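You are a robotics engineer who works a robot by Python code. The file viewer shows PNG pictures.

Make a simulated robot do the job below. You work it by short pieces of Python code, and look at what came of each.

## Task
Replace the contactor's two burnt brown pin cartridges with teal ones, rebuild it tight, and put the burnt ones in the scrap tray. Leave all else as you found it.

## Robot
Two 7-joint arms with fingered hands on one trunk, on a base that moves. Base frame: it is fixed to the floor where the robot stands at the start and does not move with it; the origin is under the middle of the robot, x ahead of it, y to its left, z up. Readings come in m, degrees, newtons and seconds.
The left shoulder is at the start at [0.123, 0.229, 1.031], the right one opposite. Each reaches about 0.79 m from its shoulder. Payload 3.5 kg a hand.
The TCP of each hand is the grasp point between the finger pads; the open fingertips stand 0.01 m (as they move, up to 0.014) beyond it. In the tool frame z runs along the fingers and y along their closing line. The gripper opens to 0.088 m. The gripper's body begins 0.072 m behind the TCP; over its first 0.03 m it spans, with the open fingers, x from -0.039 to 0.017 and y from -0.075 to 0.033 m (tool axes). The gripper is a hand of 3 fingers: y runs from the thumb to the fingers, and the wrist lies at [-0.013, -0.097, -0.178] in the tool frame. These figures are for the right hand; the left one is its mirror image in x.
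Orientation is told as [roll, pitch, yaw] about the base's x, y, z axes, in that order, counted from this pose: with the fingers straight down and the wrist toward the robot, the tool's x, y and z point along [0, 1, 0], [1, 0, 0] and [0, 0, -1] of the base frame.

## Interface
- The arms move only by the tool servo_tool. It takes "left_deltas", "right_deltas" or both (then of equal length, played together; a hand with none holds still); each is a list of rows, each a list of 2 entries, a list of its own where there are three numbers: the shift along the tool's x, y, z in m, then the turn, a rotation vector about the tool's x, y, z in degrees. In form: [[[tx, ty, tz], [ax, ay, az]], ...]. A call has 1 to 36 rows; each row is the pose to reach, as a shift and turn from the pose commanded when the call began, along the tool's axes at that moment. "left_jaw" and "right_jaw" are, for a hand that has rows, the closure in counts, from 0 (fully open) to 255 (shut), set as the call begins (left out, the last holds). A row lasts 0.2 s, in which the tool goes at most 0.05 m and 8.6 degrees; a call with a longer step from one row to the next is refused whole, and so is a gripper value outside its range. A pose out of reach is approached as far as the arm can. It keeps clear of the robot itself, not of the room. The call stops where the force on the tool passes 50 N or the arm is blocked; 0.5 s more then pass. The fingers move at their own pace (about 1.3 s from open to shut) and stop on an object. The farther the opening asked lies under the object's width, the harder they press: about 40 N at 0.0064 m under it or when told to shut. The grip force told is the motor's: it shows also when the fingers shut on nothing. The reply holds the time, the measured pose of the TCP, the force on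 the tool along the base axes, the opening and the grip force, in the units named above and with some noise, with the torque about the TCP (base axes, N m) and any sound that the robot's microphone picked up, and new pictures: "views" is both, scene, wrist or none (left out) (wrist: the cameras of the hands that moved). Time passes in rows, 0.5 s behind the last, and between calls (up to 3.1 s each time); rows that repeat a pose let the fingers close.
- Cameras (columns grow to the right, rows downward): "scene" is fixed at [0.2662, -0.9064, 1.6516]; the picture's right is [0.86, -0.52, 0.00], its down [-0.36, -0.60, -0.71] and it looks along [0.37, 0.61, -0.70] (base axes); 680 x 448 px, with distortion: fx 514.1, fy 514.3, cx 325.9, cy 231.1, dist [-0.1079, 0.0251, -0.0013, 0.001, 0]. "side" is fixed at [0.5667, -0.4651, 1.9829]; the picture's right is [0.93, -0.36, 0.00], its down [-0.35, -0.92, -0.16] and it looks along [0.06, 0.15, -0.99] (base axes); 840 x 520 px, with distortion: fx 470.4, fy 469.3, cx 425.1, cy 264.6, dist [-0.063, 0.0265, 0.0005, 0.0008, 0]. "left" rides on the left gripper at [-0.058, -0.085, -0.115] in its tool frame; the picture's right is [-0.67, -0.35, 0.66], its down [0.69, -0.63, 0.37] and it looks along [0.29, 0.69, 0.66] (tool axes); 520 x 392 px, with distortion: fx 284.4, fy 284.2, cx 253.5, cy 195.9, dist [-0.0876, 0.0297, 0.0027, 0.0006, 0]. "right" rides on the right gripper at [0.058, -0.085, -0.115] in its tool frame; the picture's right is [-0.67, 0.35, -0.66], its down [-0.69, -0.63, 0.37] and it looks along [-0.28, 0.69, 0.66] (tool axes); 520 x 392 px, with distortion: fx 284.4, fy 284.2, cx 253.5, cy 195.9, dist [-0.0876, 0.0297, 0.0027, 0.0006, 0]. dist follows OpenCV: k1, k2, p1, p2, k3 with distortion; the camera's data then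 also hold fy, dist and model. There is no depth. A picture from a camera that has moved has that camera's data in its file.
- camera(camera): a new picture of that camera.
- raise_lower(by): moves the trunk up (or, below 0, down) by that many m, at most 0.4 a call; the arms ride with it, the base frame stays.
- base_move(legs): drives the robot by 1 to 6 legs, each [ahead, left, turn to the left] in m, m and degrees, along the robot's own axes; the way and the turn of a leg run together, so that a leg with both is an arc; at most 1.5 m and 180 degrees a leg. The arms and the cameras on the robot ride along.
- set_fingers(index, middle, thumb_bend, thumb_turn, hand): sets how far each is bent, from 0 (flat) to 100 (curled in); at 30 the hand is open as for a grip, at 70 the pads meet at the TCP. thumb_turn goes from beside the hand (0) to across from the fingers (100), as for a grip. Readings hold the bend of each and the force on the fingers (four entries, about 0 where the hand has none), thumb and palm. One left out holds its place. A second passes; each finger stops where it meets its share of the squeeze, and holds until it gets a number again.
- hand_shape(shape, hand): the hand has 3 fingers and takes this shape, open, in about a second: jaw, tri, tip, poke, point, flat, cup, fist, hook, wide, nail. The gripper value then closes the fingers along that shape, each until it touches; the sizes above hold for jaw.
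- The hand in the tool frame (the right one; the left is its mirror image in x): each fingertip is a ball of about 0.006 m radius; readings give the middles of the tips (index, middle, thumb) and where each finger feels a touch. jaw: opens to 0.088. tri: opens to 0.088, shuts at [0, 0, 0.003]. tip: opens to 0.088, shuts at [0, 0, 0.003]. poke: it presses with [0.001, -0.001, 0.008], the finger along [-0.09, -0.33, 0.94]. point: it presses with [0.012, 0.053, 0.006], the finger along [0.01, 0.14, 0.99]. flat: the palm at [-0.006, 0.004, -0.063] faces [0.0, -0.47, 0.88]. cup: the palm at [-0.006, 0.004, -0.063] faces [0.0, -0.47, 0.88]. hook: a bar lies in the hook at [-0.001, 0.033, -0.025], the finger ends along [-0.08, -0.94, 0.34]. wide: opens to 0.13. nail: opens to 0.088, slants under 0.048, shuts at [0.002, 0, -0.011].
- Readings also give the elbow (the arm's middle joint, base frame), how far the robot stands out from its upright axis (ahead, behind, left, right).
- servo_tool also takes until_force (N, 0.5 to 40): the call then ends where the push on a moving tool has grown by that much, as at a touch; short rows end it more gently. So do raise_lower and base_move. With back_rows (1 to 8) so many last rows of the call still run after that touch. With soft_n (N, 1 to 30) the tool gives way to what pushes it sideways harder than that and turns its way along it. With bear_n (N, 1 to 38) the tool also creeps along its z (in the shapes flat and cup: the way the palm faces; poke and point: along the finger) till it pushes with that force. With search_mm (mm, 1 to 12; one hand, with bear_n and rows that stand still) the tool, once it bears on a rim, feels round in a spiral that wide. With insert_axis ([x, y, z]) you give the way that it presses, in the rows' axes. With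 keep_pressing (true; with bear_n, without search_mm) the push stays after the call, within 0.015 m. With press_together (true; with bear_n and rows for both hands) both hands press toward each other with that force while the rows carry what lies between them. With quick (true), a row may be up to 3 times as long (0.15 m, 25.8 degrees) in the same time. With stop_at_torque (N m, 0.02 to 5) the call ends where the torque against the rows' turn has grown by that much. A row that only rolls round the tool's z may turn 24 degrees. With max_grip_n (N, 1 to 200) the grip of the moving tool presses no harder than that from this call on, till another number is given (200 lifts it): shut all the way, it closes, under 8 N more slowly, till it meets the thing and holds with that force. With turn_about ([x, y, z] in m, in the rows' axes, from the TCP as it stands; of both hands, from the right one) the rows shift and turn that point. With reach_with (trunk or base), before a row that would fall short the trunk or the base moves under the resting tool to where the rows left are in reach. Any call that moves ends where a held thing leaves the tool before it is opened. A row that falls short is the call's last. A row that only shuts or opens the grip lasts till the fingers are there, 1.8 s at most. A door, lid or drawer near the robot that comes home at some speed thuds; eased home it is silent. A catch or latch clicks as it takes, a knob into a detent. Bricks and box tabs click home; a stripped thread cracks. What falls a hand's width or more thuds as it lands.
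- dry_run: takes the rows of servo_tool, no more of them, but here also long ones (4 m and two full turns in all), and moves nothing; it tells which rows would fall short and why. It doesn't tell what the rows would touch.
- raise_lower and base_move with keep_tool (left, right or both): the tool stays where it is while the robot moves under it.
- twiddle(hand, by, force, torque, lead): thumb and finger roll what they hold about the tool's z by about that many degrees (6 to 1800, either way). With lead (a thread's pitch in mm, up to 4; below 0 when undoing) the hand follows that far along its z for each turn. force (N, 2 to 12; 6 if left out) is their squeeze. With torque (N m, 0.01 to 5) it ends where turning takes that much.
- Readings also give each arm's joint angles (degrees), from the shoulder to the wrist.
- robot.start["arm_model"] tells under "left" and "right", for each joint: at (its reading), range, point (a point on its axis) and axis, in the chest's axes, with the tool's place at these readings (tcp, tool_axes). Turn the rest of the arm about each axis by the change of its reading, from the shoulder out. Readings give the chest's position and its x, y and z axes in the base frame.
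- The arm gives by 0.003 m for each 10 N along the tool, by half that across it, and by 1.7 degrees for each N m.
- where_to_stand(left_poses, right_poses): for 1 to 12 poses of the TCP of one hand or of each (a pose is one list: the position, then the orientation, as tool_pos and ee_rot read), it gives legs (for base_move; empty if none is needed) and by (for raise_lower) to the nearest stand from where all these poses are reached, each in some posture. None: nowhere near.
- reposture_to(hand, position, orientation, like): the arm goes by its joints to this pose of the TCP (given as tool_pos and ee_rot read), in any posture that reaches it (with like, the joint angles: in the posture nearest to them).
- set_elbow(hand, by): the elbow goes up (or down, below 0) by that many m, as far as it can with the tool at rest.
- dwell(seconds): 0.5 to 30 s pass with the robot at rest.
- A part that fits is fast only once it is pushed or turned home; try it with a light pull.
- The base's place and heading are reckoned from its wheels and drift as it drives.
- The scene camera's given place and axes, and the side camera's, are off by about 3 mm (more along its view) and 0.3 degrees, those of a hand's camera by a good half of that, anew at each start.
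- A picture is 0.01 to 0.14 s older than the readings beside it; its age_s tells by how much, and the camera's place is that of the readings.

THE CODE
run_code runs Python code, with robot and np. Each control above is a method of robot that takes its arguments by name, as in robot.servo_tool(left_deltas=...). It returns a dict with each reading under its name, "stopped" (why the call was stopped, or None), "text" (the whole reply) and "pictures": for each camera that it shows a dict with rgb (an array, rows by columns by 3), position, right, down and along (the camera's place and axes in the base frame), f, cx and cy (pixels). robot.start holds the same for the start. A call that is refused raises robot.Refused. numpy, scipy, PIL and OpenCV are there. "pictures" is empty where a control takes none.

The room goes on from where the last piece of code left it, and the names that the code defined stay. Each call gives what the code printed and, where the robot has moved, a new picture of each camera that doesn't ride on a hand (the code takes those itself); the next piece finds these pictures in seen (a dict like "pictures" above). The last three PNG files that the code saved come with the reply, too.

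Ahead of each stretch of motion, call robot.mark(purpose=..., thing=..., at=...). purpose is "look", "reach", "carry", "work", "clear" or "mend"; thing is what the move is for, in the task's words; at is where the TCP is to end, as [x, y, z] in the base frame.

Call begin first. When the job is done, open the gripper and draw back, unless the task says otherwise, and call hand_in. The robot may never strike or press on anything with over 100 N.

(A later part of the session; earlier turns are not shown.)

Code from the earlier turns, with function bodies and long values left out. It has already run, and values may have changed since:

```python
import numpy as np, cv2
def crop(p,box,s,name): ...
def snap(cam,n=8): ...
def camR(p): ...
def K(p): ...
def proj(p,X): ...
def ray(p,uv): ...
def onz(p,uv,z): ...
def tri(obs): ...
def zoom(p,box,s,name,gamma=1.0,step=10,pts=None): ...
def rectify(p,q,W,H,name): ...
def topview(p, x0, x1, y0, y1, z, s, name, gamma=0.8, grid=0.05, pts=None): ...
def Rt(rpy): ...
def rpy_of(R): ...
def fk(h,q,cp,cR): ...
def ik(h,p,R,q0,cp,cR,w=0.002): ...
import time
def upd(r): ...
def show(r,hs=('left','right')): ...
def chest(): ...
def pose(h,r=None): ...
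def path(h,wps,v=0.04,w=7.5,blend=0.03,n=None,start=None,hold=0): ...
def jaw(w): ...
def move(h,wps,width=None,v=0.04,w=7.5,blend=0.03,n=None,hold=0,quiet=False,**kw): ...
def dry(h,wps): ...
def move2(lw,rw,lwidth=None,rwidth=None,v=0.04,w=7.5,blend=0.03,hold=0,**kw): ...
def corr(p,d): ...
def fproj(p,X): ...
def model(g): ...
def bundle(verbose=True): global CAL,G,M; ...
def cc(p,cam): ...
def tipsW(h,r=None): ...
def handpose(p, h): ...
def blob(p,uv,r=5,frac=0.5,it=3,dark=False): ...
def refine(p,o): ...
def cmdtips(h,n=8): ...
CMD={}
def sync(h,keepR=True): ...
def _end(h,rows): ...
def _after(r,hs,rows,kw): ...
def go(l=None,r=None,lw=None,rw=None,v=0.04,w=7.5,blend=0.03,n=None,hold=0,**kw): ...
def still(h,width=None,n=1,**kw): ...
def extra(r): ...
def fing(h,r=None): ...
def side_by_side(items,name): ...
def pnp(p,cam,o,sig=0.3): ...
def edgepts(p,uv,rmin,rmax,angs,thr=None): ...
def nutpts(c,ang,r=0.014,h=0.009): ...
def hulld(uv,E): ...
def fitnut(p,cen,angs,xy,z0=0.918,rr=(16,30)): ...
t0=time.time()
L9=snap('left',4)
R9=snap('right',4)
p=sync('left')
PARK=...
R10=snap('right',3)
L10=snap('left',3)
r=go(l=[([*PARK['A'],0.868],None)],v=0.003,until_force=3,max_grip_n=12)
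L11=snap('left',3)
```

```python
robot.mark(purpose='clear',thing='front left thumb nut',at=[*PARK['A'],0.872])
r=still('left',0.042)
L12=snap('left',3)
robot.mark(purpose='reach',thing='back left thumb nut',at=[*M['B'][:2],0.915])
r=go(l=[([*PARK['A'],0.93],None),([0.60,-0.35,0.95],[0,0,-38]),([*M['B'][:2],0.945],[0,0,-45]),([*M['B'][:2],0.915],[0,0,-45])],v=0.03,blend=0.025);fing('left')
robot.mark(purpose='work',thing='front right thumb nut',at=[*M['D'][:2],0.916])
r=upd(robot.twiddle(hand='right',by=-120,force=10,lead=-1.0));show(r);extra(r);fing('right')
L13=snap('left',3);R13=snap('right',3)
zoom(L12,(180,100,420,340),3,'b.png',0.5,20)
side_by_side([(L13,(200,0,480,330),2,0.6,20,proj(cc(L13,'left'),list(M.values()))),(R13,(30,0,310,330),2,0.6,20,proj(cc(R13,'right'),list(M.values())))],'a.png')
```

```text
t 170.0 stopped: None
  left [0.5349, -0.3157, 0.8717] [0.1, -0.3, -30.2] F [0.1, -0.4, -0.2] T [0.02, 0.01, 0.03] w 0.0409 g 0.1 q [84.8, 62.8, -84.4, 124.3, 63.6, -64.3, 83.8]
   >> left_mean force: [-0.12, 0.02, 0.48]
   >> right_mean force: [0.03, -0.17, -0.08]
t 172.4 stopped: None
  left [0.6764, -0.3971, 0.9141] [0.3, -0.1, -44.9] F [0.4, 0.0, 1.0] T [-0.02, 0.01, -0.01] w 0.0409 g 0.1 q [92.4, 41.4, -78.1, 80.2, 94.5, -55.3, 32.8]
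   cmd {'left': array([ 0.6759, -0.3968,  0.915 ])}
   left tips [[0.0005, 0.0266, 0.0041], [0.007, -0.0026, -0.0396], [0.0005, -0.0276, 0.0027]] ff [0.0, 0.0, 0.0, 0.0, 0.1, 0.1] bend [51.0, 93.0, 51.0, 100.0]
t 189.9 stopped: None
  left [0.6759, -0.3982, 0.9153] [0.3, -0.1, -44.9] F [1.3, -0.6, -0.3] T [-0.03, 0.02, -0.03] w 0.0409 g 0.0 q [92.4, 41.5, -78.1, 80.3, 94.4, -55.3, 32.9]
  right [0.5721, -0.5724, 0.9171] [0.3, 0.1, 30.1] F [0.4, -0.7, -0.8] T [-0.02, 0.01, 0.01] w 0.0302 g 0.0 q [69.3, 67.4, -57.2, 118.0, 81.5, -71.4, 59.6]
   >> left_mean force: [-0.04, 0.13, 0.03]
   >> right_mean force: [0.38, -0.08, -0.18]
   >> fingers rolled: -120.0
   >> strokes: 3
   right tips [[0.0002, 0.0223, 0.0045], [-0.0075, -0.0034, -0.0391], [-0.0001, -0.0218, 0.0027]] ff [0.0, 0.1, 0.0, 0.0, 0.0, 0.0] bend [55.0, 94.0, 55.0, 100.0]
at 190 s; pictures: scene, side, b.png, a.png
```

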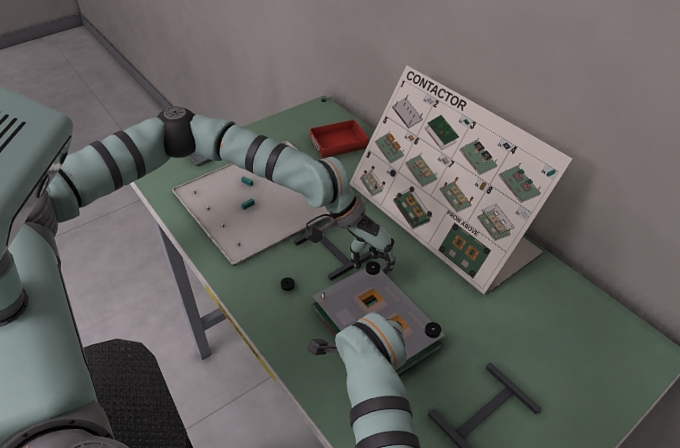

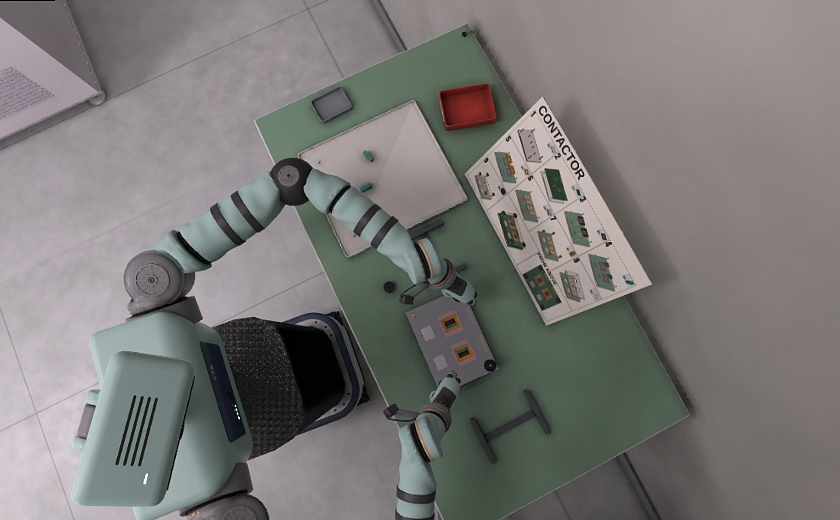

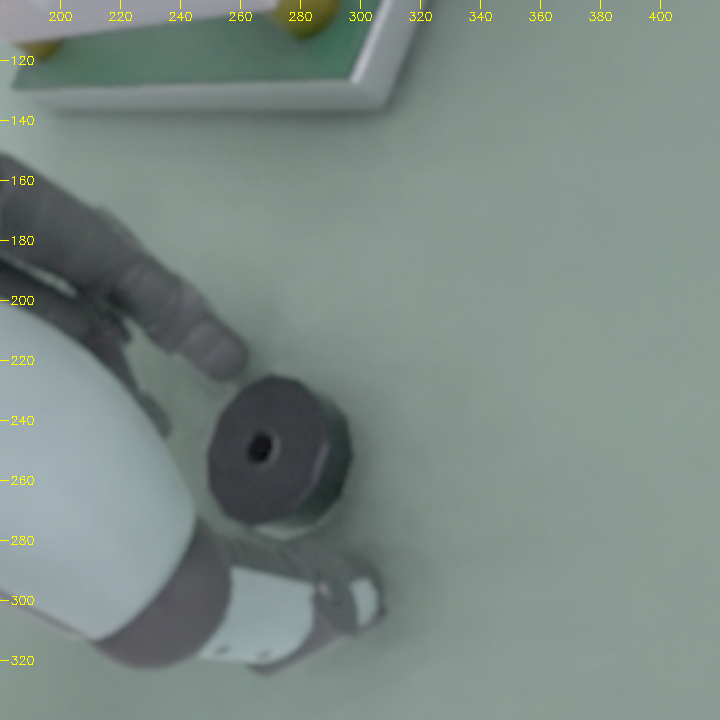

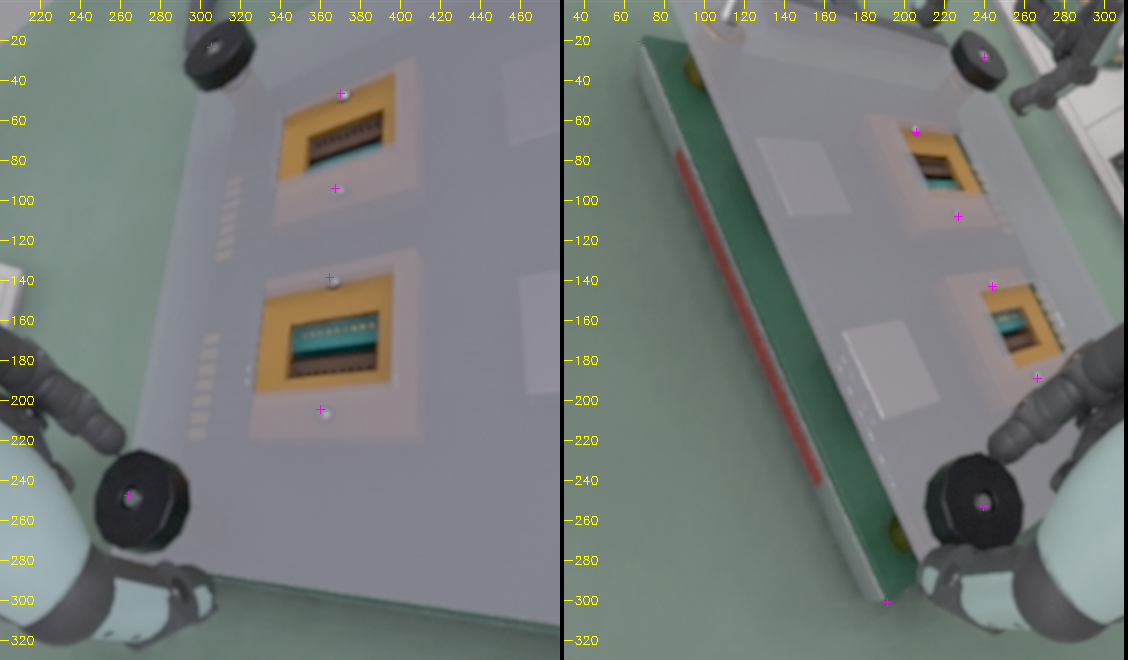

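```python
r=upd(robot.twiddle(hand='right',by=-1800,force=10,lead=-1.0));show(r);extra(r);fing('right')
L14=snap('left',3);R14=snap('right',3)
side_by_side([(L14,(200,0,520,330),2,0.6,20,proj(cc(L14,'left'),list(M.values()))),(R14,(30,0,330,330),2,0.6,20,proj(cc(R14,'right'),list(M.values())))],'a.png')
```

```text
t 253.5 stopped: None
  left [0.676, -0.398, 0.9153] [0.3, -0.2, -44.9] F [-0.2, 0.4, -1.0] T [0.0, 0.01, 0.01] w 0.0409 g 0.1 q [92.4, 41.6, -78.1, 80.5, 94.4, -55.3, 33.1]
  right [0.5722, -0.5709, 0.9189] [-0.5, -1.0, 130.1] F [0.4, 0.0, -0.3] T [-0.02, 0.02, -0.01] w 0.032 g 0.0 q [78.1, 49.8, -57.5, 75.5, 155.6, -113.8, -51.3]
   >> left_mean force: [-0.03, 0.0, 0.06]
   >> right_mean force: [-0.07, -0.34, -0.13]
   >> fingers rolled: -580.0
   >> strokes: 7
   right tips [[0.0007, 0.0232, 0.0029], [-0.0078, -0.0036, -0.04], [-0.0001, -0.024, 0.0026]] ff [0.1, 0.0, 0.1, 0.0, 0.0, 0.0] bend [54.0, 93.0, 56.0, 100.0]
at 254 s; pictures: scene, side, a.png
```

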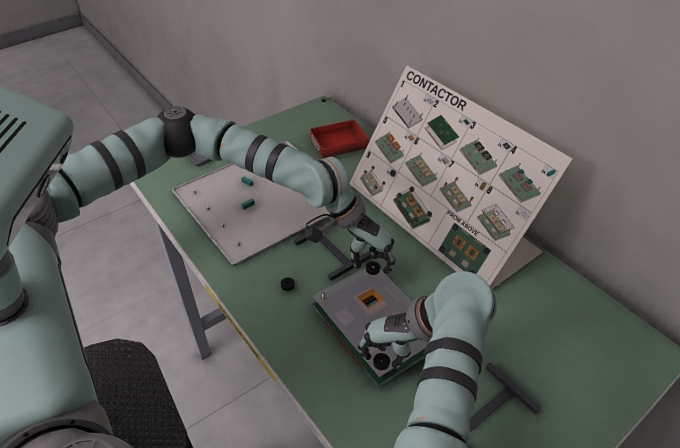

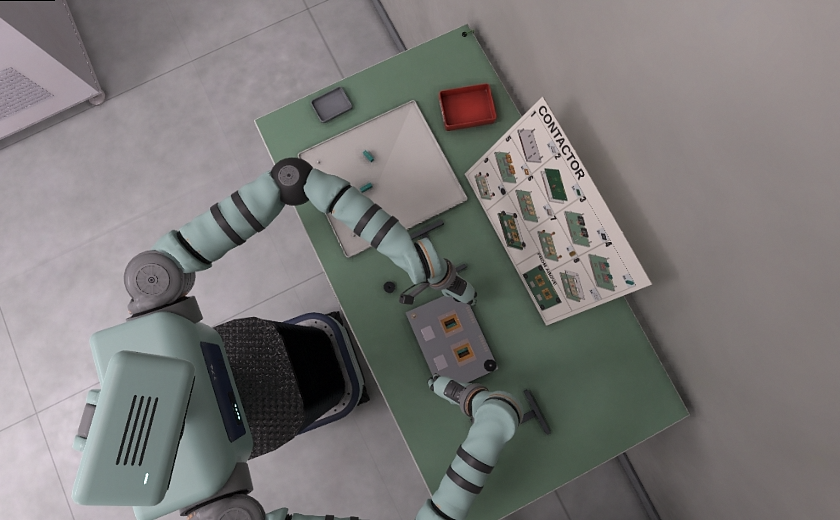

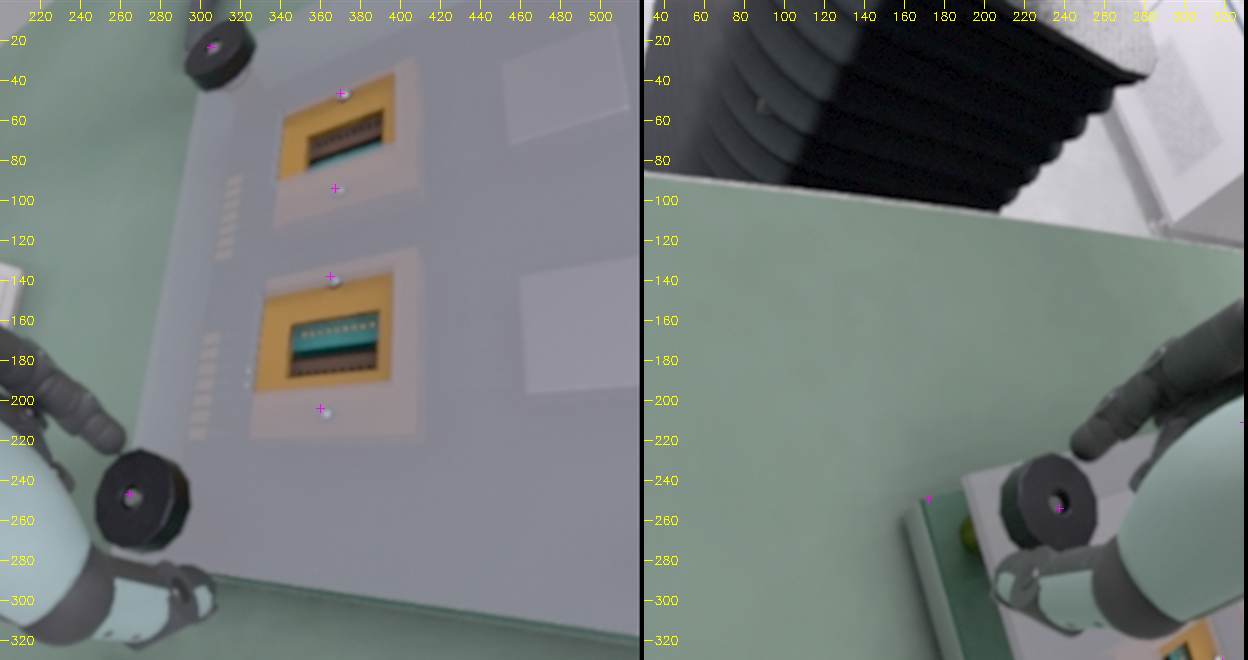

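```python
r=upd(robot.twiddle(hand='right',by=-1800,force=10,lead=-1.0));show(r);extra(r);fing('right')
L14=snap('left',3);R14=snap('right',3)
side_by_side([(L14,(200,0,520,330),2,0.6,20,proj(cc(L14,'left'),list(M.values()))),(R14,(30,0,330,330),2,0.6,20,proj(cc(R14,'right'),list(M.values())))],'a.png')
```

```text
t 312.3 stopped: the grip shut on nothing
  left [0.676, -0.398, 0.9153] [0.3, -0.2, -44.9] F [0.0, -0.6, 0.4] T [0.01, 0.02, -0.01] w 0.0409 g 0.0 q [92.4, 41.6, -78.1, 80.5, 94.4, -55.3, 33.1]
  right [0.5714, -0.5725, 0.9298] [-1.3, -1.6, 140.5] F [0.0, 0.0, 0.5] T [-0.01, -0.02, -0.01] w 0.0001 g 21.8 q [80.5, 47.6, -58.1, 71.8, 162.1, -123.9, -54.4]
   >> left_mean force: [-0.1, 0.01, 0.08]
   >> right_mean force: [0.01, -0.06, 0.02]
   >> fingers rolled: -329.0
   >> strokes: 6
   right tips [[0.003, -0.0076, -0.003], [-0.0077, -0.0034, -0.0441], [-0.0048, 0.0032, -0.0006]] ff [0.0, 0.0, 0.0, 0.0, 0.0, 0.1] bend [75.0, 96.0, 72.0, 100.0]
at 312 s; pictures: scene, side, a.png
```

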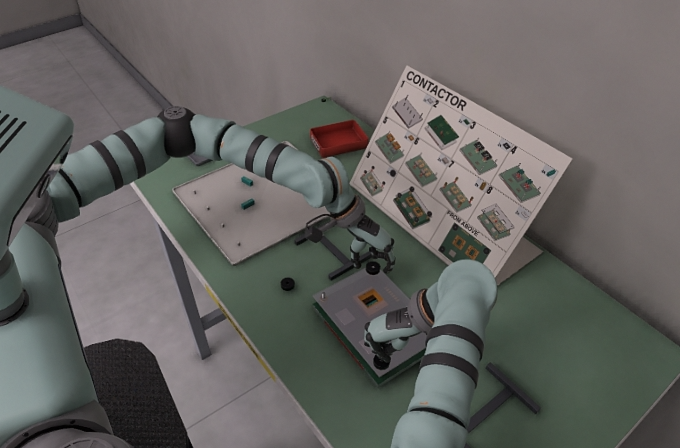

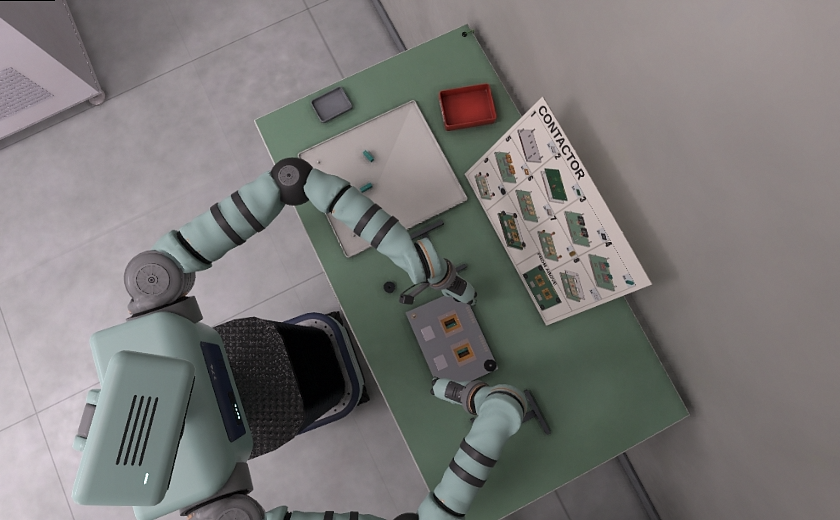

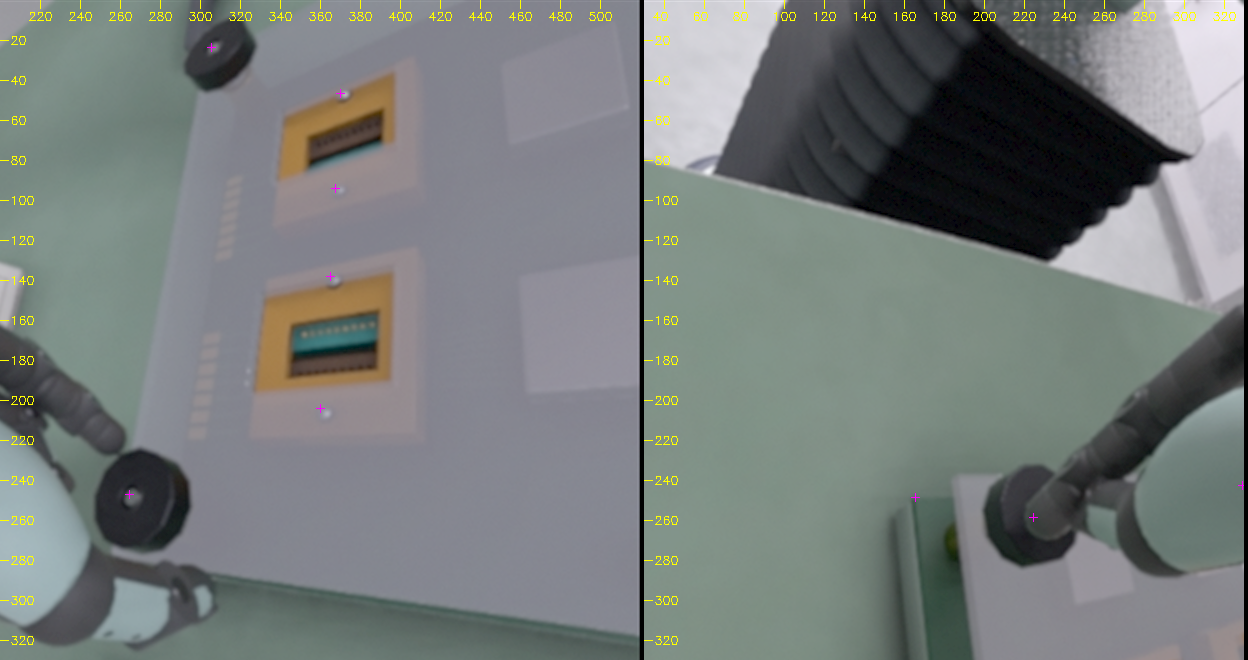

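```python
def rollrows(deg,dz=0,step=22):
    N=max(2,int(np.ceil(abs(deg)/step+0.9)))
    vel=np.ones(N)
    if N>=4: vel[0]=.55;vel[-1]=.45
    u=np.cumsum(vel)/vel.sum()
    return [[[0,0,-dz*x],[0,0,-deg*x]] for x in u]   # deg: yaw change (CCW from above +)
def raw(rows,quiet=False,**kw):
    a={h+'_deltas':x for h,x in rows.items()}
    res=upd(robot.servo_tool(**a,**kw));_after(res,list(rows),rows,kw)
    if not quiet: show(res,list(rows));extra(res)
    return res
CMD['right']=(CMD['right'][0],Rt([0,0,140]));print(sync('right',False))
robot.mark(purpose='mend',thing='front right thumb nut',at=[*M['D'][:2],0.917])
try: print(robot.dry_run(right_deltas=rollrows(-185))['text'])
except Exception as e: print(e)
r=raw({'right':rollrows(-160)},right_jaw=jaw(0.04))
print(sync('right',False),rpy_of(CMD['right'][1]))
R15=snap('right',3)
zoom(R15,(130,0,480,330),3,'a.png',0.6,20,proj(cc(R15,'right'),list(M.values())))
```

```text
[ 0.5718 -0.5722  0.9288]
every row is in reach
right fingertips at the last pose, as now bent (base frame): [[0.568, -0.565, 0.931], [0.564, -0.577, 0.973], [0.57, -0.578, 0.93]]
t 314.7 stopped: None
  right [0.5715, -0.5725, 0.9295] [1.9, 0.8, -19.3] F [0.5, 0.4, 0.4] T [0.01, 0.01, 0.01] w 0.0376 g 0.1 q [85.8, 60.3, -72.4, 120.3, 87.2, -108.1, 134.3]
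[ 0.5718 -0.5721  0.9293] [  1.9   0.8 -19.3]
at 315 s; pictures: scene, side, a.png
```

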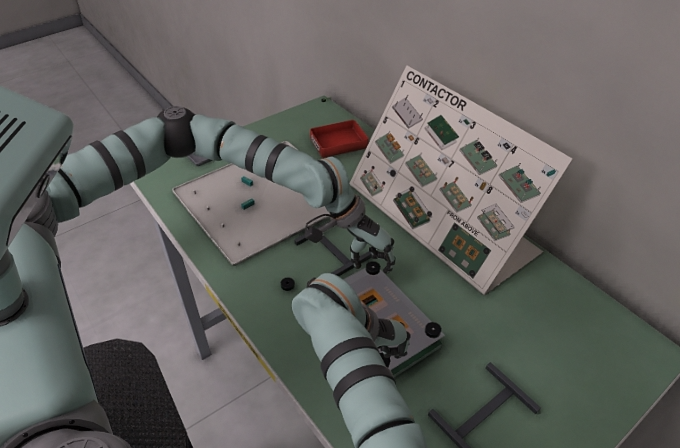

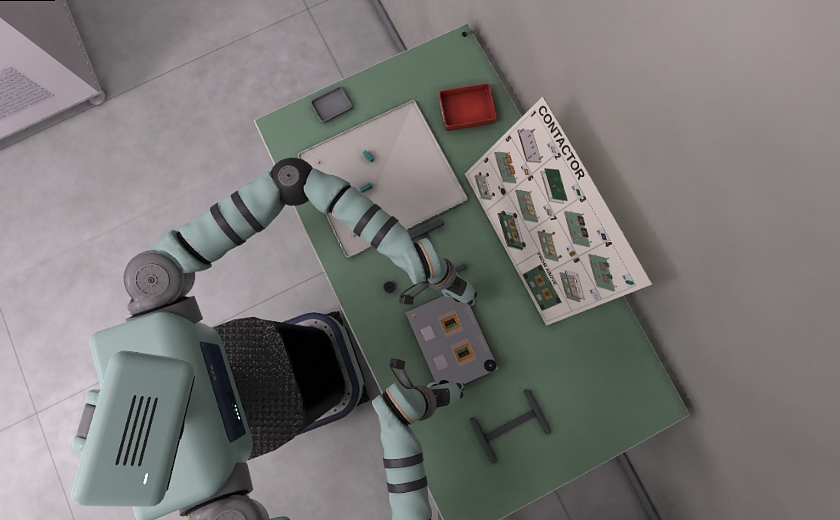

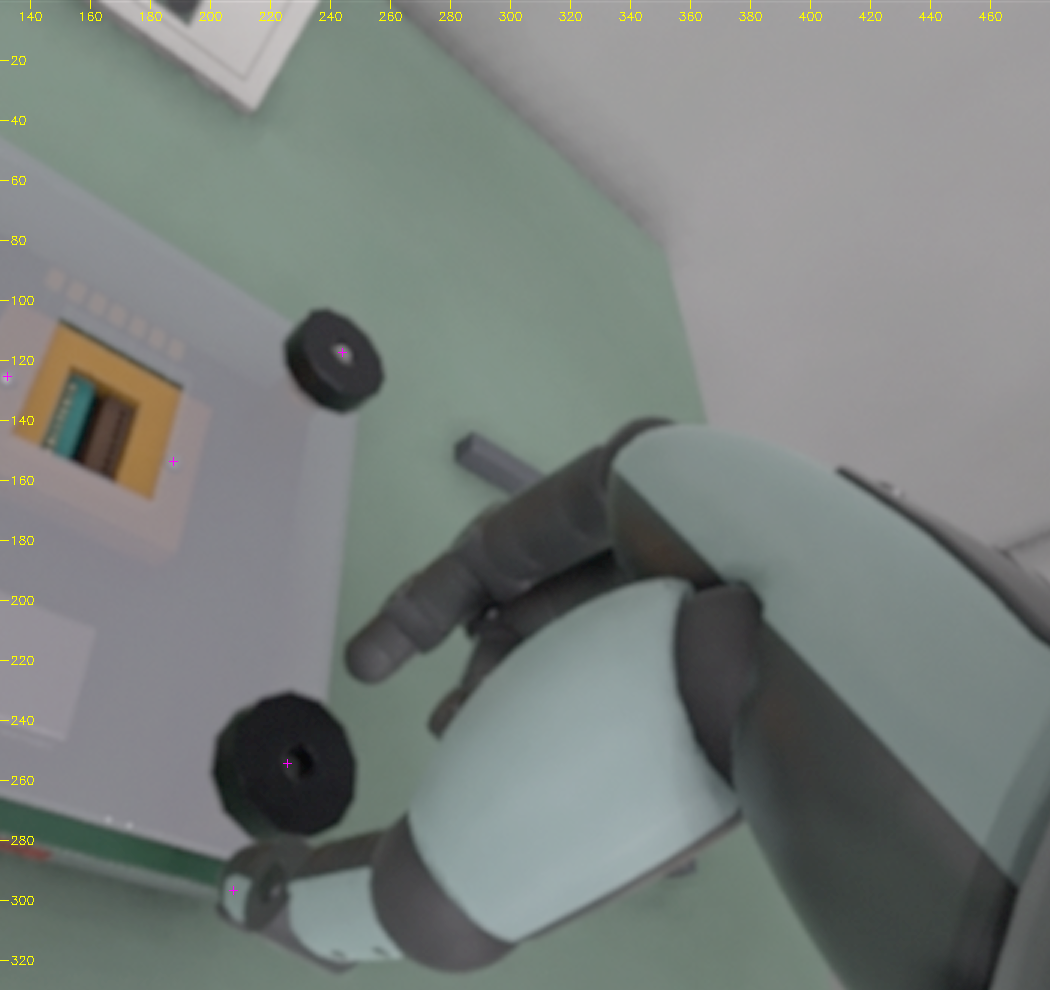

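```python
r=go(r=[([*M['D'][:2],0.9175],[0,0,-45])],w=8)
robot.mark(purpose='work',thing='front right thumb nut',at=[*M['D'][:2],0.918])
r=still('right',0,max_grip_n=10);fing('right')
r=raw({'right':rollrows(160,0.00044)});fing('right')
L15=snap('left',3);R15=snap('right',3)
side_by_side([(L15,(200,0,520,330),2,0.6,20,proj(cc(L15,'left'),list(M.values()))),(R15,(30,0,330,330),2,0.6,20,proj(cc(R15,'right'),list(M.values())))],'a.png')
```

```text
t 316.1 stopped: None
  right [0.5723, -0.5726, 0.9171] [-0.2, 0.2, -44.8] F [-0.2, -0.2, 0.5] T [0.02, -0.04, 0.02] w 0.0376 g 0.0 q [95.7, 52.1, -84.3, 112.6, 104.3, -123.7, 168.5]
   cmd {'right': array([ 0.5716, -0.5728,  0.9175])}
t 317.6 stopped: None
  right [0.5724, -0.5729, 0.9168] [-0.2, 0.2, -44.8] F [0.4, -0.8, -0.6] T [0.0, 0.0, -0.01] w 0.0193 g 9.9 q [95.6, 52.1, -84.3, 112.6, 104.2, -123.7, 168.4]
   >> left_mean force: [-0.06, 0.11, 0.24]
   >> right_mean force: [0.28, -0.44, 0.08]
   >> right_touch: [[0.0001, 0.0117, 0.003], -, [0.0002, -0.0136, 0.0033]]
   right tips [[-0.0005, 0.0165, 0.003], [-0.0072, -0.0029, -0.0445], [-0.0002, -0.0183, 0.003]] ff [10.0, 0.1, 0.0, 0.0, 8.9, 0.0] bend [60.0, 97.0, 61.0, 100.0]
t 319.8 stopped: None
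  right [0.5716, -0.5714, 0.9184] [0.0, -0.6, 114.8] F [2.4, 1.9, -0.7] T [0.04, -0.01, -0.05] w 0.0206 g 10.2 q [75.3, 54.9, -56.7, 82.9, 147.7, -99.3, -44.4]
   >> right_touch: [[-0.0005, 0.013, 0.0038], -, [-0.0011, -0.013, 0.0019]]
   right tips [[0.0002, 0.0156, 0.0045], [-0.0063, -0.0026, -0.0496], [-0.0008, -0.0177, 0.0019]] ff [9.2, 0.0, 0.0, 0.0, 8.6, 0.0] bend [60.0, 100.0, 59.0, 100.0]
at 320 s; pictures: scene, side, a.png
```

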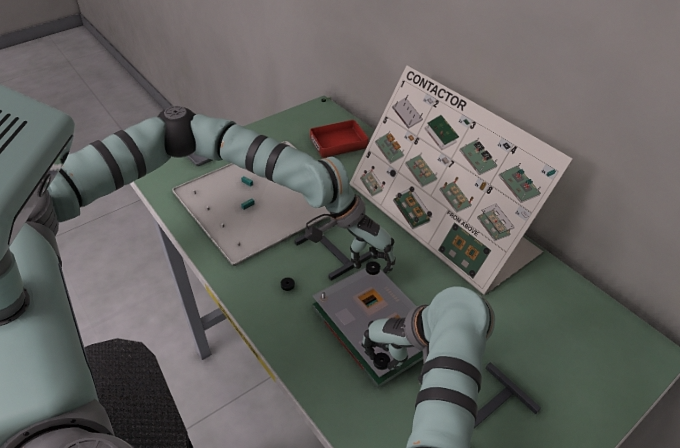

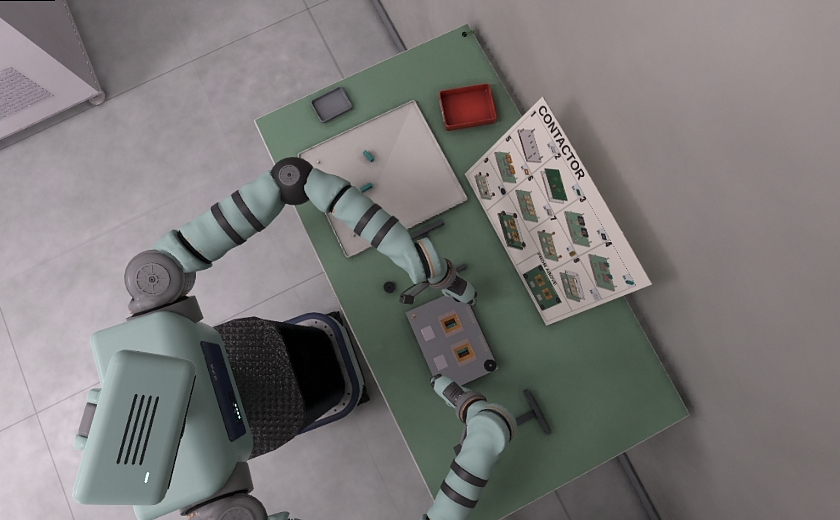

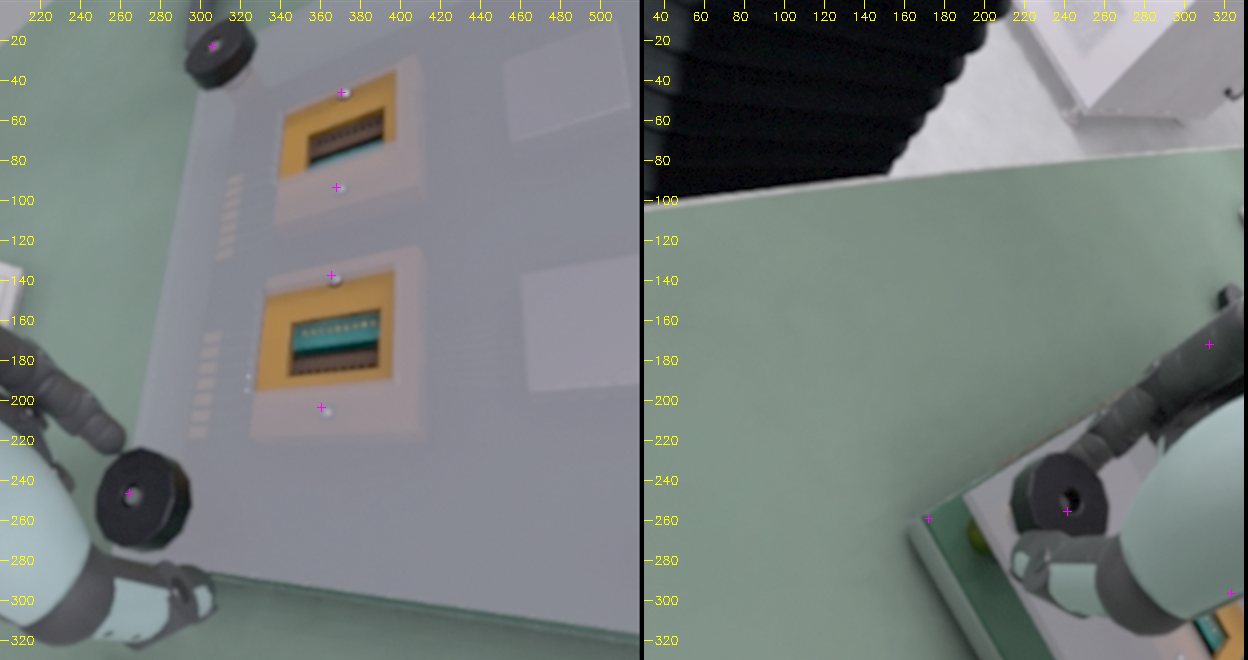

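```python
Z=[[0,0,0],[0,0,0]]
def stroke(degs,back=True,grip=10,openw=0.038,step=22):
    """degs: {hand: yaw change}; first opens and rolls back by that much, then grips and turns"""
    hs=list(degs)
    def mk(sign,lead):
        rows={h:[Z]+rollrows(sign*degs[h],lead*degs[h]/360*0.001,step) for h in hs}
        n=max(len(x) for x in rows.values())
        return {h:x+[x[-1]]*(n-len(x)) for h,x in rows.items()}
    if back:
        r=raw(mk(-1,0),quiet=True,**{h+'_jaw':jaw(openw) for h in hs})
        if r['stopped'] or 'out of reach' in r['text']: show(r,hs);extra(r);return r
    r=raw(mk(1,1),quiet=True,max_grip_n=grip,**{h+'_jaw':255 for h in hs});show(r,hs)
    if r['stopped'] or 'out of reach' in r['text']: extra(r)
    for h in hs: print('     touch',r.get(h+'_touch'))
    return r
def ok(r): return not r['stopped'] and 'out of reach' not in r['text']
for i in range(2):
    r=stroke({'right':160})
    if not ok(r):break
p=CMD['right'][0].copy()
r=go(r=[(p+[0,0,0.012],None)],v=0.003,until_force=3);fing('right')
L15=snap('left',3);R15=snap('right',3)
side_by_side([(L15,(200,0,520,330),2,0.6,20,proj(cc(L15,'left'),list(M.values()))),(R15,(30,0,330,330),2,0.6,20,proj(cc(R15,'right'),list(M.values())))],'a.png')
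```

```text
t 326.4 stopped: None
  right [0.5719, -0.5718, 0.9172] [0.1, -0.1, 115.2] F [2.1, 0.2, -0.3] T [-0.05, -0.02, -0.03] w 0.0214 g 9.8 q [76.4, 55.0, -57.9, 82.7, 148.1, -99.2, -44.8]
     touch [[-0.0005, 0.0137, 0.0026], None, [-0.0005, -0.0119, 0.0031]]
t 333.1 stopped: None
  right [0.5724, -0.573, 0.9202] [0.2, 0.2, 114.9] F [0.3, 2.1, 0.4] T [0.02, 0.02, 0.02] w 0.019 g 9.6 q [76.7, 55.1, -58.8, 82.5, 148.2, -98.6, -44.9]
     touch [[-0.0007, 0.0123, 0.0043], None, [-0.0012, -0.0129, 0.002]]
t 334.6 stopped: None
  right [0.5704, -0.5738, 0.9299] [0.4, -0.1, 114.8] F [0.0, -1.0, -0.1] T [0.02, 0.0, 0.04] w 0.019 g 10.0 q [77.8, 55.7, -58.5, 82.8, 149.6, -99.5, -43.8]
   >> right_touch: [[0.0011, 0.0132, 0.0043], -, [-0.0002, -0.0127, 0.0019]]
   cmd {'right': array([ 0.5714, -0.5727,  0.9306])}
   right tips [[-0.0002, 0.0157, 0.0043], [-0.0067, -0.002, -0.0488], [0.0, -0.0174, 0.0016]] ff [10.1, 0.1, 0.1, 0.0, 10.1, 0.1] bend [60.0, 100.0, 60.0, 100.0]
at 335 s; pictures: scene, side, a.png
```

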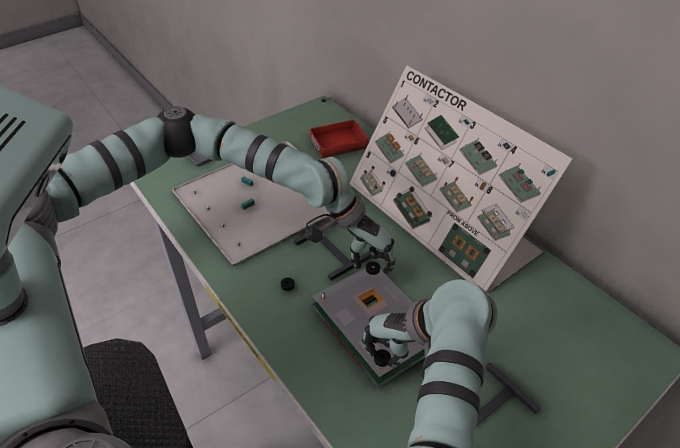

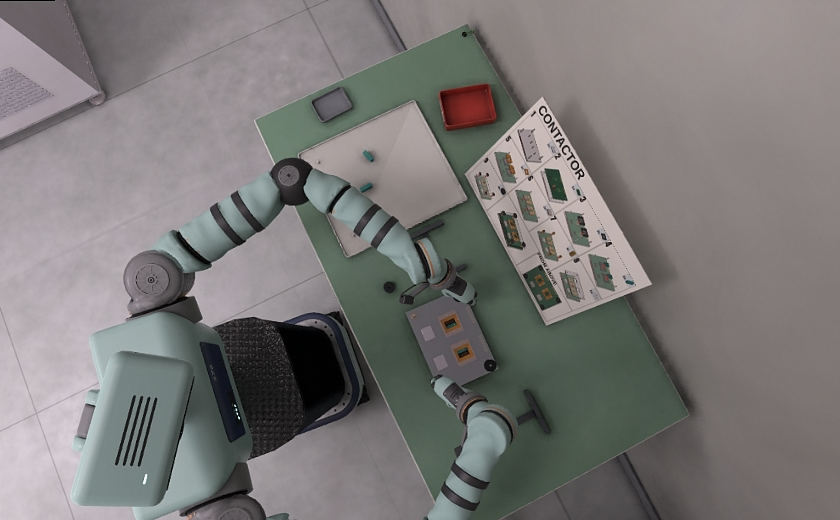

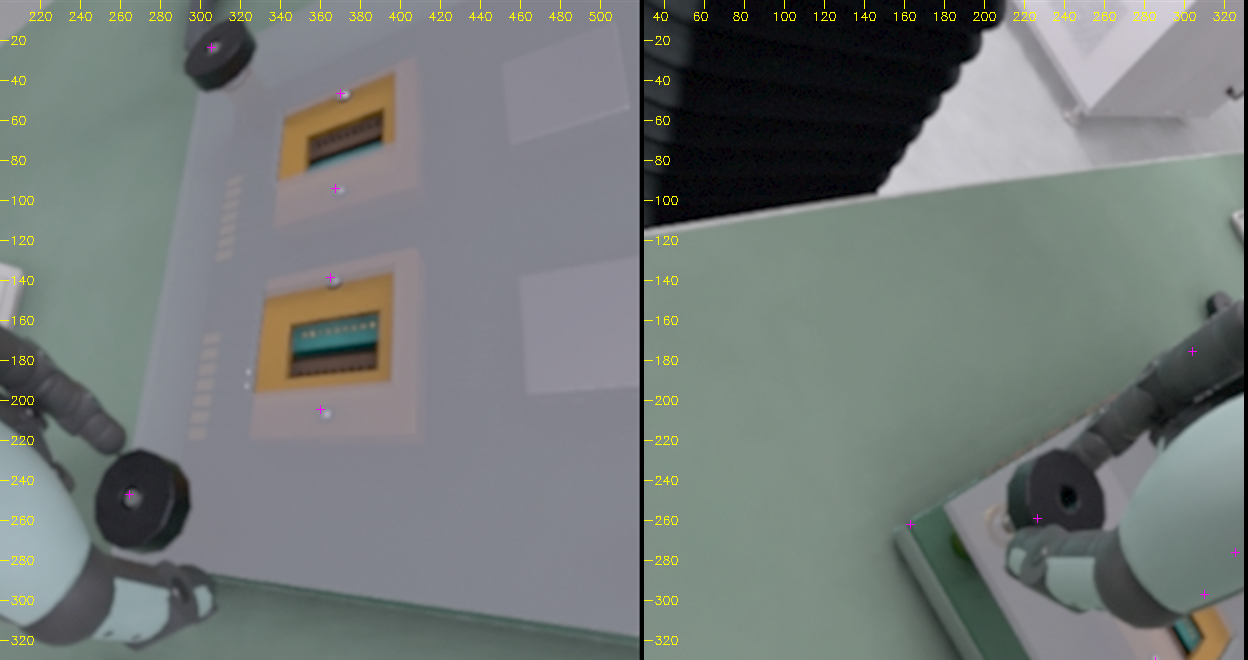

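```python
robot.mark(purpose='carry',thing='front right thumb nut',at=[*PARK['D'],0.872])
p=CMD['right'][0].copy()
r=go(r=[(p+[0,0,0.012],[0,0,105]),([*PARK['D'],0.93],[0,0,55]),([*PARK['D'],0.877],[0,0,45])],w=8,blend=0.02)
r=go(r=[([*PARK['D'],0.869],None)],v=0.003,until_force=3)
robot.mark(purpose='clear',thing='front right thumb nut',at=[*PARK['D'],0.873])
r=still('right',0.04)
R16=snap('right',3);PZ={'D':CMD['right'][0].copy(),'A':np.array([0.5353,-0.3154,0.8719])}
zoom(R16,(130,100,370,340),3,'a.png',0.5,20)
c,cRr=chest()
for y in (-50,-30,0,60,90,110,130):
    q,e,el,mg=ik('right',np.array([*M['C'][:2],0.916]),Rt([0,0,y]),np.array([80,50,-60,90,100,-90,60.-y]),c,cRr);print('R',y,q.round(0),round(e,4),round(mg))
for y in (-130,-110,-90,-45,0,30,50):
    q,e,el,mg=ik('left',np.array([*M['B'][:2],0.916]),Rt([0,0,y]),np.array([80,50,-60,90,100,-90,90.+y]),c,cRr);print('L',y,q.round(0),round(e,4),round(mg))
```

```text
t 337.9 stopped: None
  right [0.5336, -0.6549, 0.8782] [0.1, -0.1, 45.0] F [-0.2, -0.1, -0.7] T [0.01, 0.01, -0.01] w 0.0189 g 10.0 q [62.1, 84.6, -62.8, 119.1, 92.8, -45.9, 18.8]
   >> right_touch: [[0.0003, 0.012, 0.0043], -, [0.0002, -0.0129, 0.0017]]
   cmd {'right': array([ 0.535, -0.655,  0.877])}
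t 339.6 stopped: stopped in row 4 (right hand): the force on the tool changed by as much as was asked; the commanded pose now lies on the row's line, as far along as the tool got
  right [0.5351, -0.655, 0.8722] [0.0, -0.1, 45.0] F [-1.1, -0.2, 0.3] T [-0.01, 0.0, -0.01] w 0.0193 g 9.9 q [61.5, 84.3, -62.9, 118.8, 92.0, -45.4, 18.6]
   >> right_touch: [[0.0009, 0.0122, 0.0038], -, [0.0003, -0.0142, 0.0017]]
   >> stopped in row 4 (right hand): the force on the tool changed by as much as was asked; the commanded pose now lies on the row's line, as far along as the tool got
   cmd {'right': array([ 0.5346, -0.655 ,  0.8709])}
t 341.0 stopped: None
  right [0.5346, -0.6544, 0.8706] [0.2, -0.1, 45.1] F [-0.3, 0.3, -0.5] T [0.01, 0.01, 0.01] w 0.0389 g 0.0 q [61.4, 84.3, -63.0, 118.9, 91.7, -45.3, 18.8]
   >> left_mean force: [-0.05, 0.02, 0.11]
   >> right_mean force: [0.05, 0.02, 0.26]
R -50 [ 101.   40.  -92.   79.   99. -106.  146.] 0.0 25
R -30 [  90.   46.  -76.   87.   84. -103.  125.] 0.0 46
R 0 [ 79.  51. -62.  92.  76. -86.  85.] 0.0 51
R 60 [ 66.  41. -31.  73. 103. -89.  -2.] 0.0 60
R 90 [  73.   31.  -24.   51.  118. -113.  -30.] 0.0 45
R 110 [  84.   22.  -14.   26.  118. -132.  -48.] 0.0 23
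R 130 [  92.   19.  -18.   11.  120. -140.  -66.] 0.0112 8
L -130 [  97.   10.  -50.   11.  141. -120.  -67.] 0.0144 8
L -110 [  90.    9.  -13.   21.  105. -118.  -48.] 0.0001 18
L -90 [  78.   19.  -30.   51.  109. -102.  -24.] 0.0 41
L -45 [ 78.  34. -52.  79.  86. -76.  32.] 0.0 56
L 0 [ 88.  32. -68.  83.  75. -93.  99.] 0.0 54
L 30 [  99.   25.  -83.   73.   91. -106.  135.] 0.0 36
L 50 [ 107.   18.  -95.   60.  109. -110.  151.] 0.0 20
at 341 s; pictures: scene, side, a.png
```

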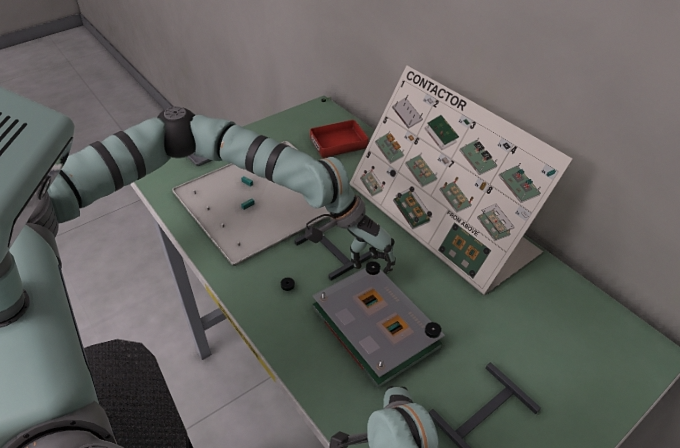

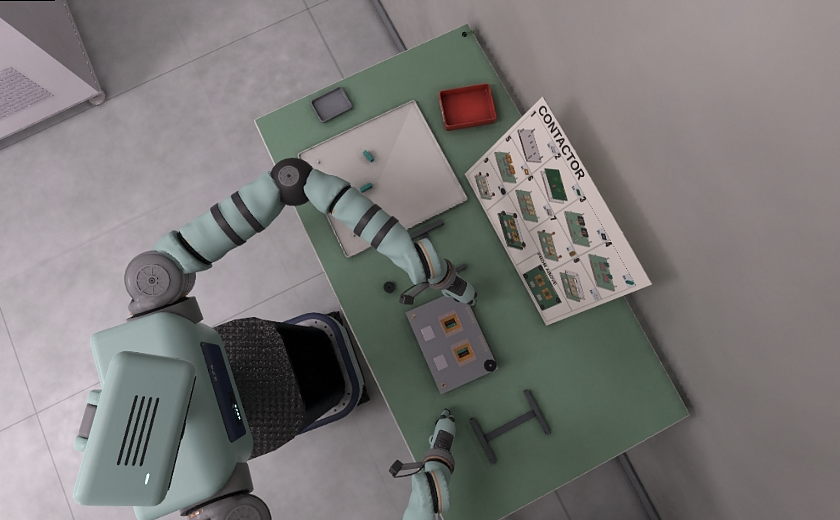

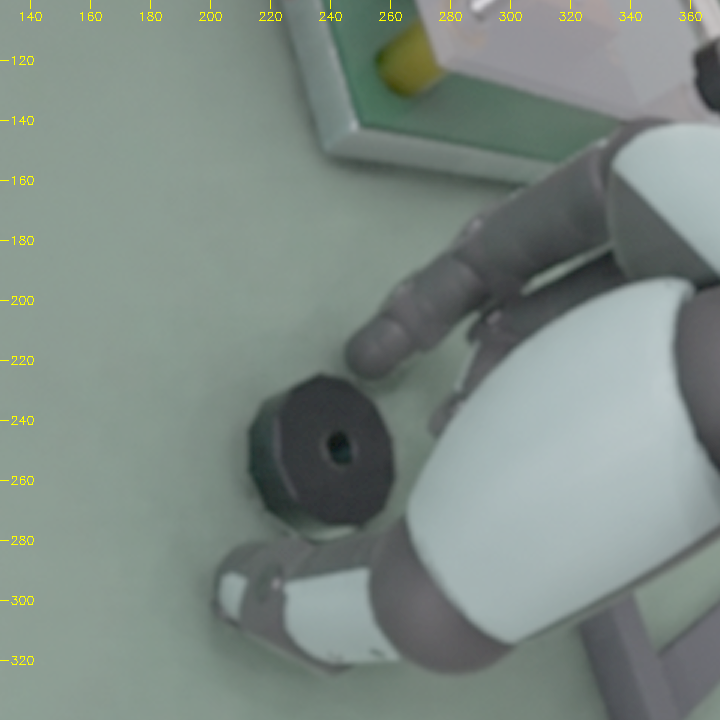

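```python
CMD['left']=(CMD['left'][0],Rt([0,0,-45]))
robot.mark(purpose='work',thing='back left thumb nut',at=[*M['B'][:2],0.919])
r=raw({'left':[Z]+[[[0,0,0],[0,0,-a]] for a in (4,8)]},left_jaw=255,max_grip_n=12);fing('left')
L17=snap('left',3)
side_by_side([(L15,(230,200,320,300),6,0.5),(L17,(230,200,320,300),6,0.5)],'a.png')
```

```text
t 342.7 stopped: None
  left [0.6764, -0.3996, 0.9147] [0.3, -0.4, -36.9] F [0.1, -2.8, -0.3] T [0.01, 0.0, -0.08] w 0.0216 g 12.3 q [94.0, 41.8, -80.3, 83.1, 87.8, -56.6, 47.6]
   >> left_touch: [[0.0009, 0.0137, 0.0042], -, [0.0009, -0.0137, 0.0025]]
   left tips [[-0.0003, 0.0174, 0.0041], [0.0073, -0.0031, -0.0449], [-0.0007, -0.0169, 0.0019]] ff [13.1, 0.0, 0.0, 0.0, 10.3, 0.1] bend [60.0, 97.0, 60.0, 100.0]
at 343 s; pictures: scene, side, a.png
```

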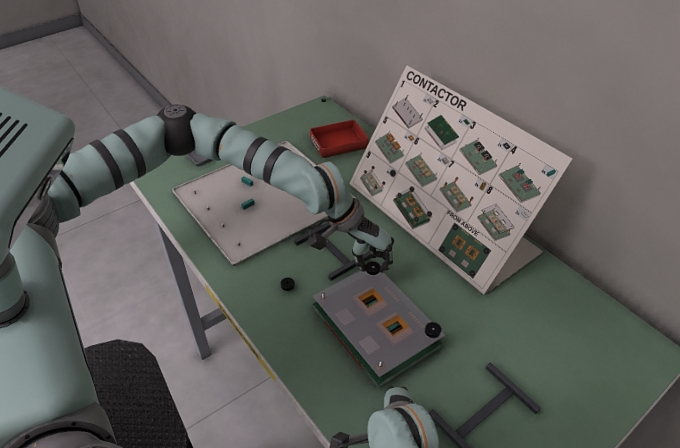

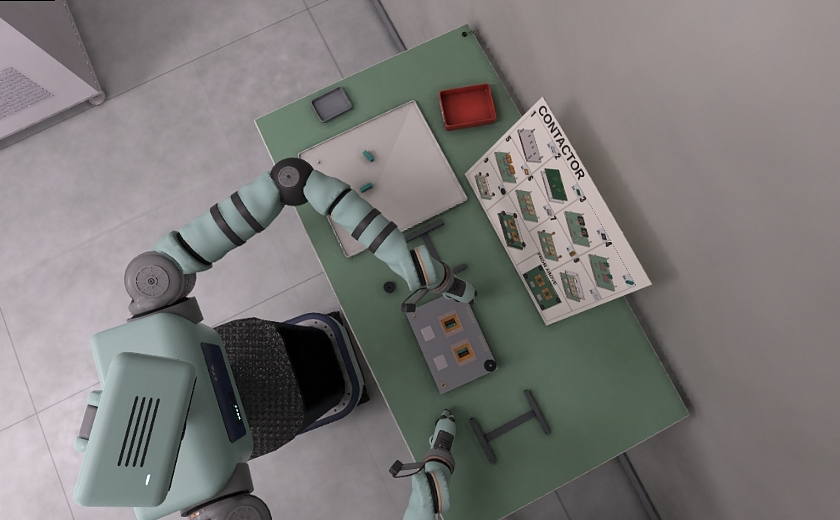

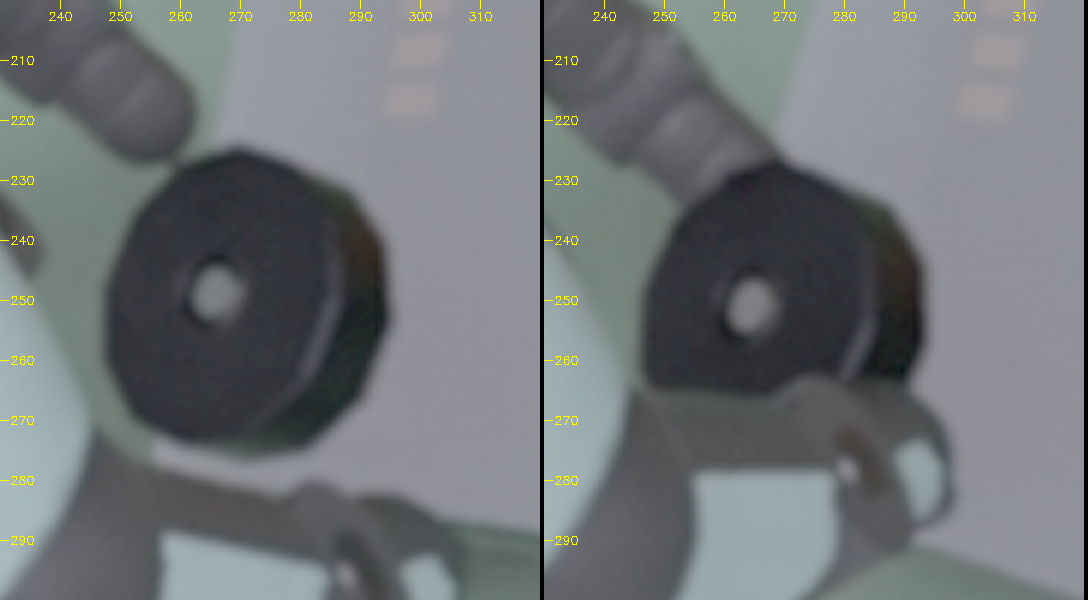

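```python
r=raw({'left':[[[0,0,0],[0,0,-a]] for a in (6,12)]})
L18=snap('left',3)
r=raw({'left':rollrows(80,0.0002)});fing('left')
L19=snap('left',3)
side_by_side([(L18,(230,200,320,300),6,0.5),(L19,(230,200,320,300),6,0.5)],'a.png')
print(CMD['left'][0],sync('left'))
```

```text
t 343.5 stopped: None
  left [0.6766, -0.3999, 0.9151] [0.1, -0.5, -24.8] F [0.3, -4.1, 0.7] T [0.0, -0.01, -0.06] w 0.0211 g 12.4 q [96.1, 40.7, -82.9, 85.2, 81.6, -62.3, 68.4]
   >> left_touch: [[0.0012, 0.0138, 0.0031], -, [0.0005, -0.014, 0.0018]]
t 344.9 stopped: None
  left [0.6773, -0.3975, 0.9134] [-0.3, -0.1, 55.2] F [5.2, -2.1, 0.5] T [-0.01, -0.02, -0.05] w 0.0216 g 11.6 q [108.6, 16.6, -96.6, 57.9, 112.6, -111.8, 156.0]
   >> left_touch: [[0.0004, 0.013, 0.0023], -, [-0.0001, -0.0137, 0.002]]
   left tips [[-0.0005, 0.0156, 0.002], [0.0067, -0.0012, -0.0491], [-0.0011, -0.0174, 0.0023]] ff [13.1, 0.0, 0.0, 0.1, 10.8, 0.1] bend [60.0, 100.0, 60.0, 100.0]
[ 0.6759 -0.3968  0.9152] [ 0.6756 -0.397   0.9151]
at 345 s; pictures: scene, side, a.png
```

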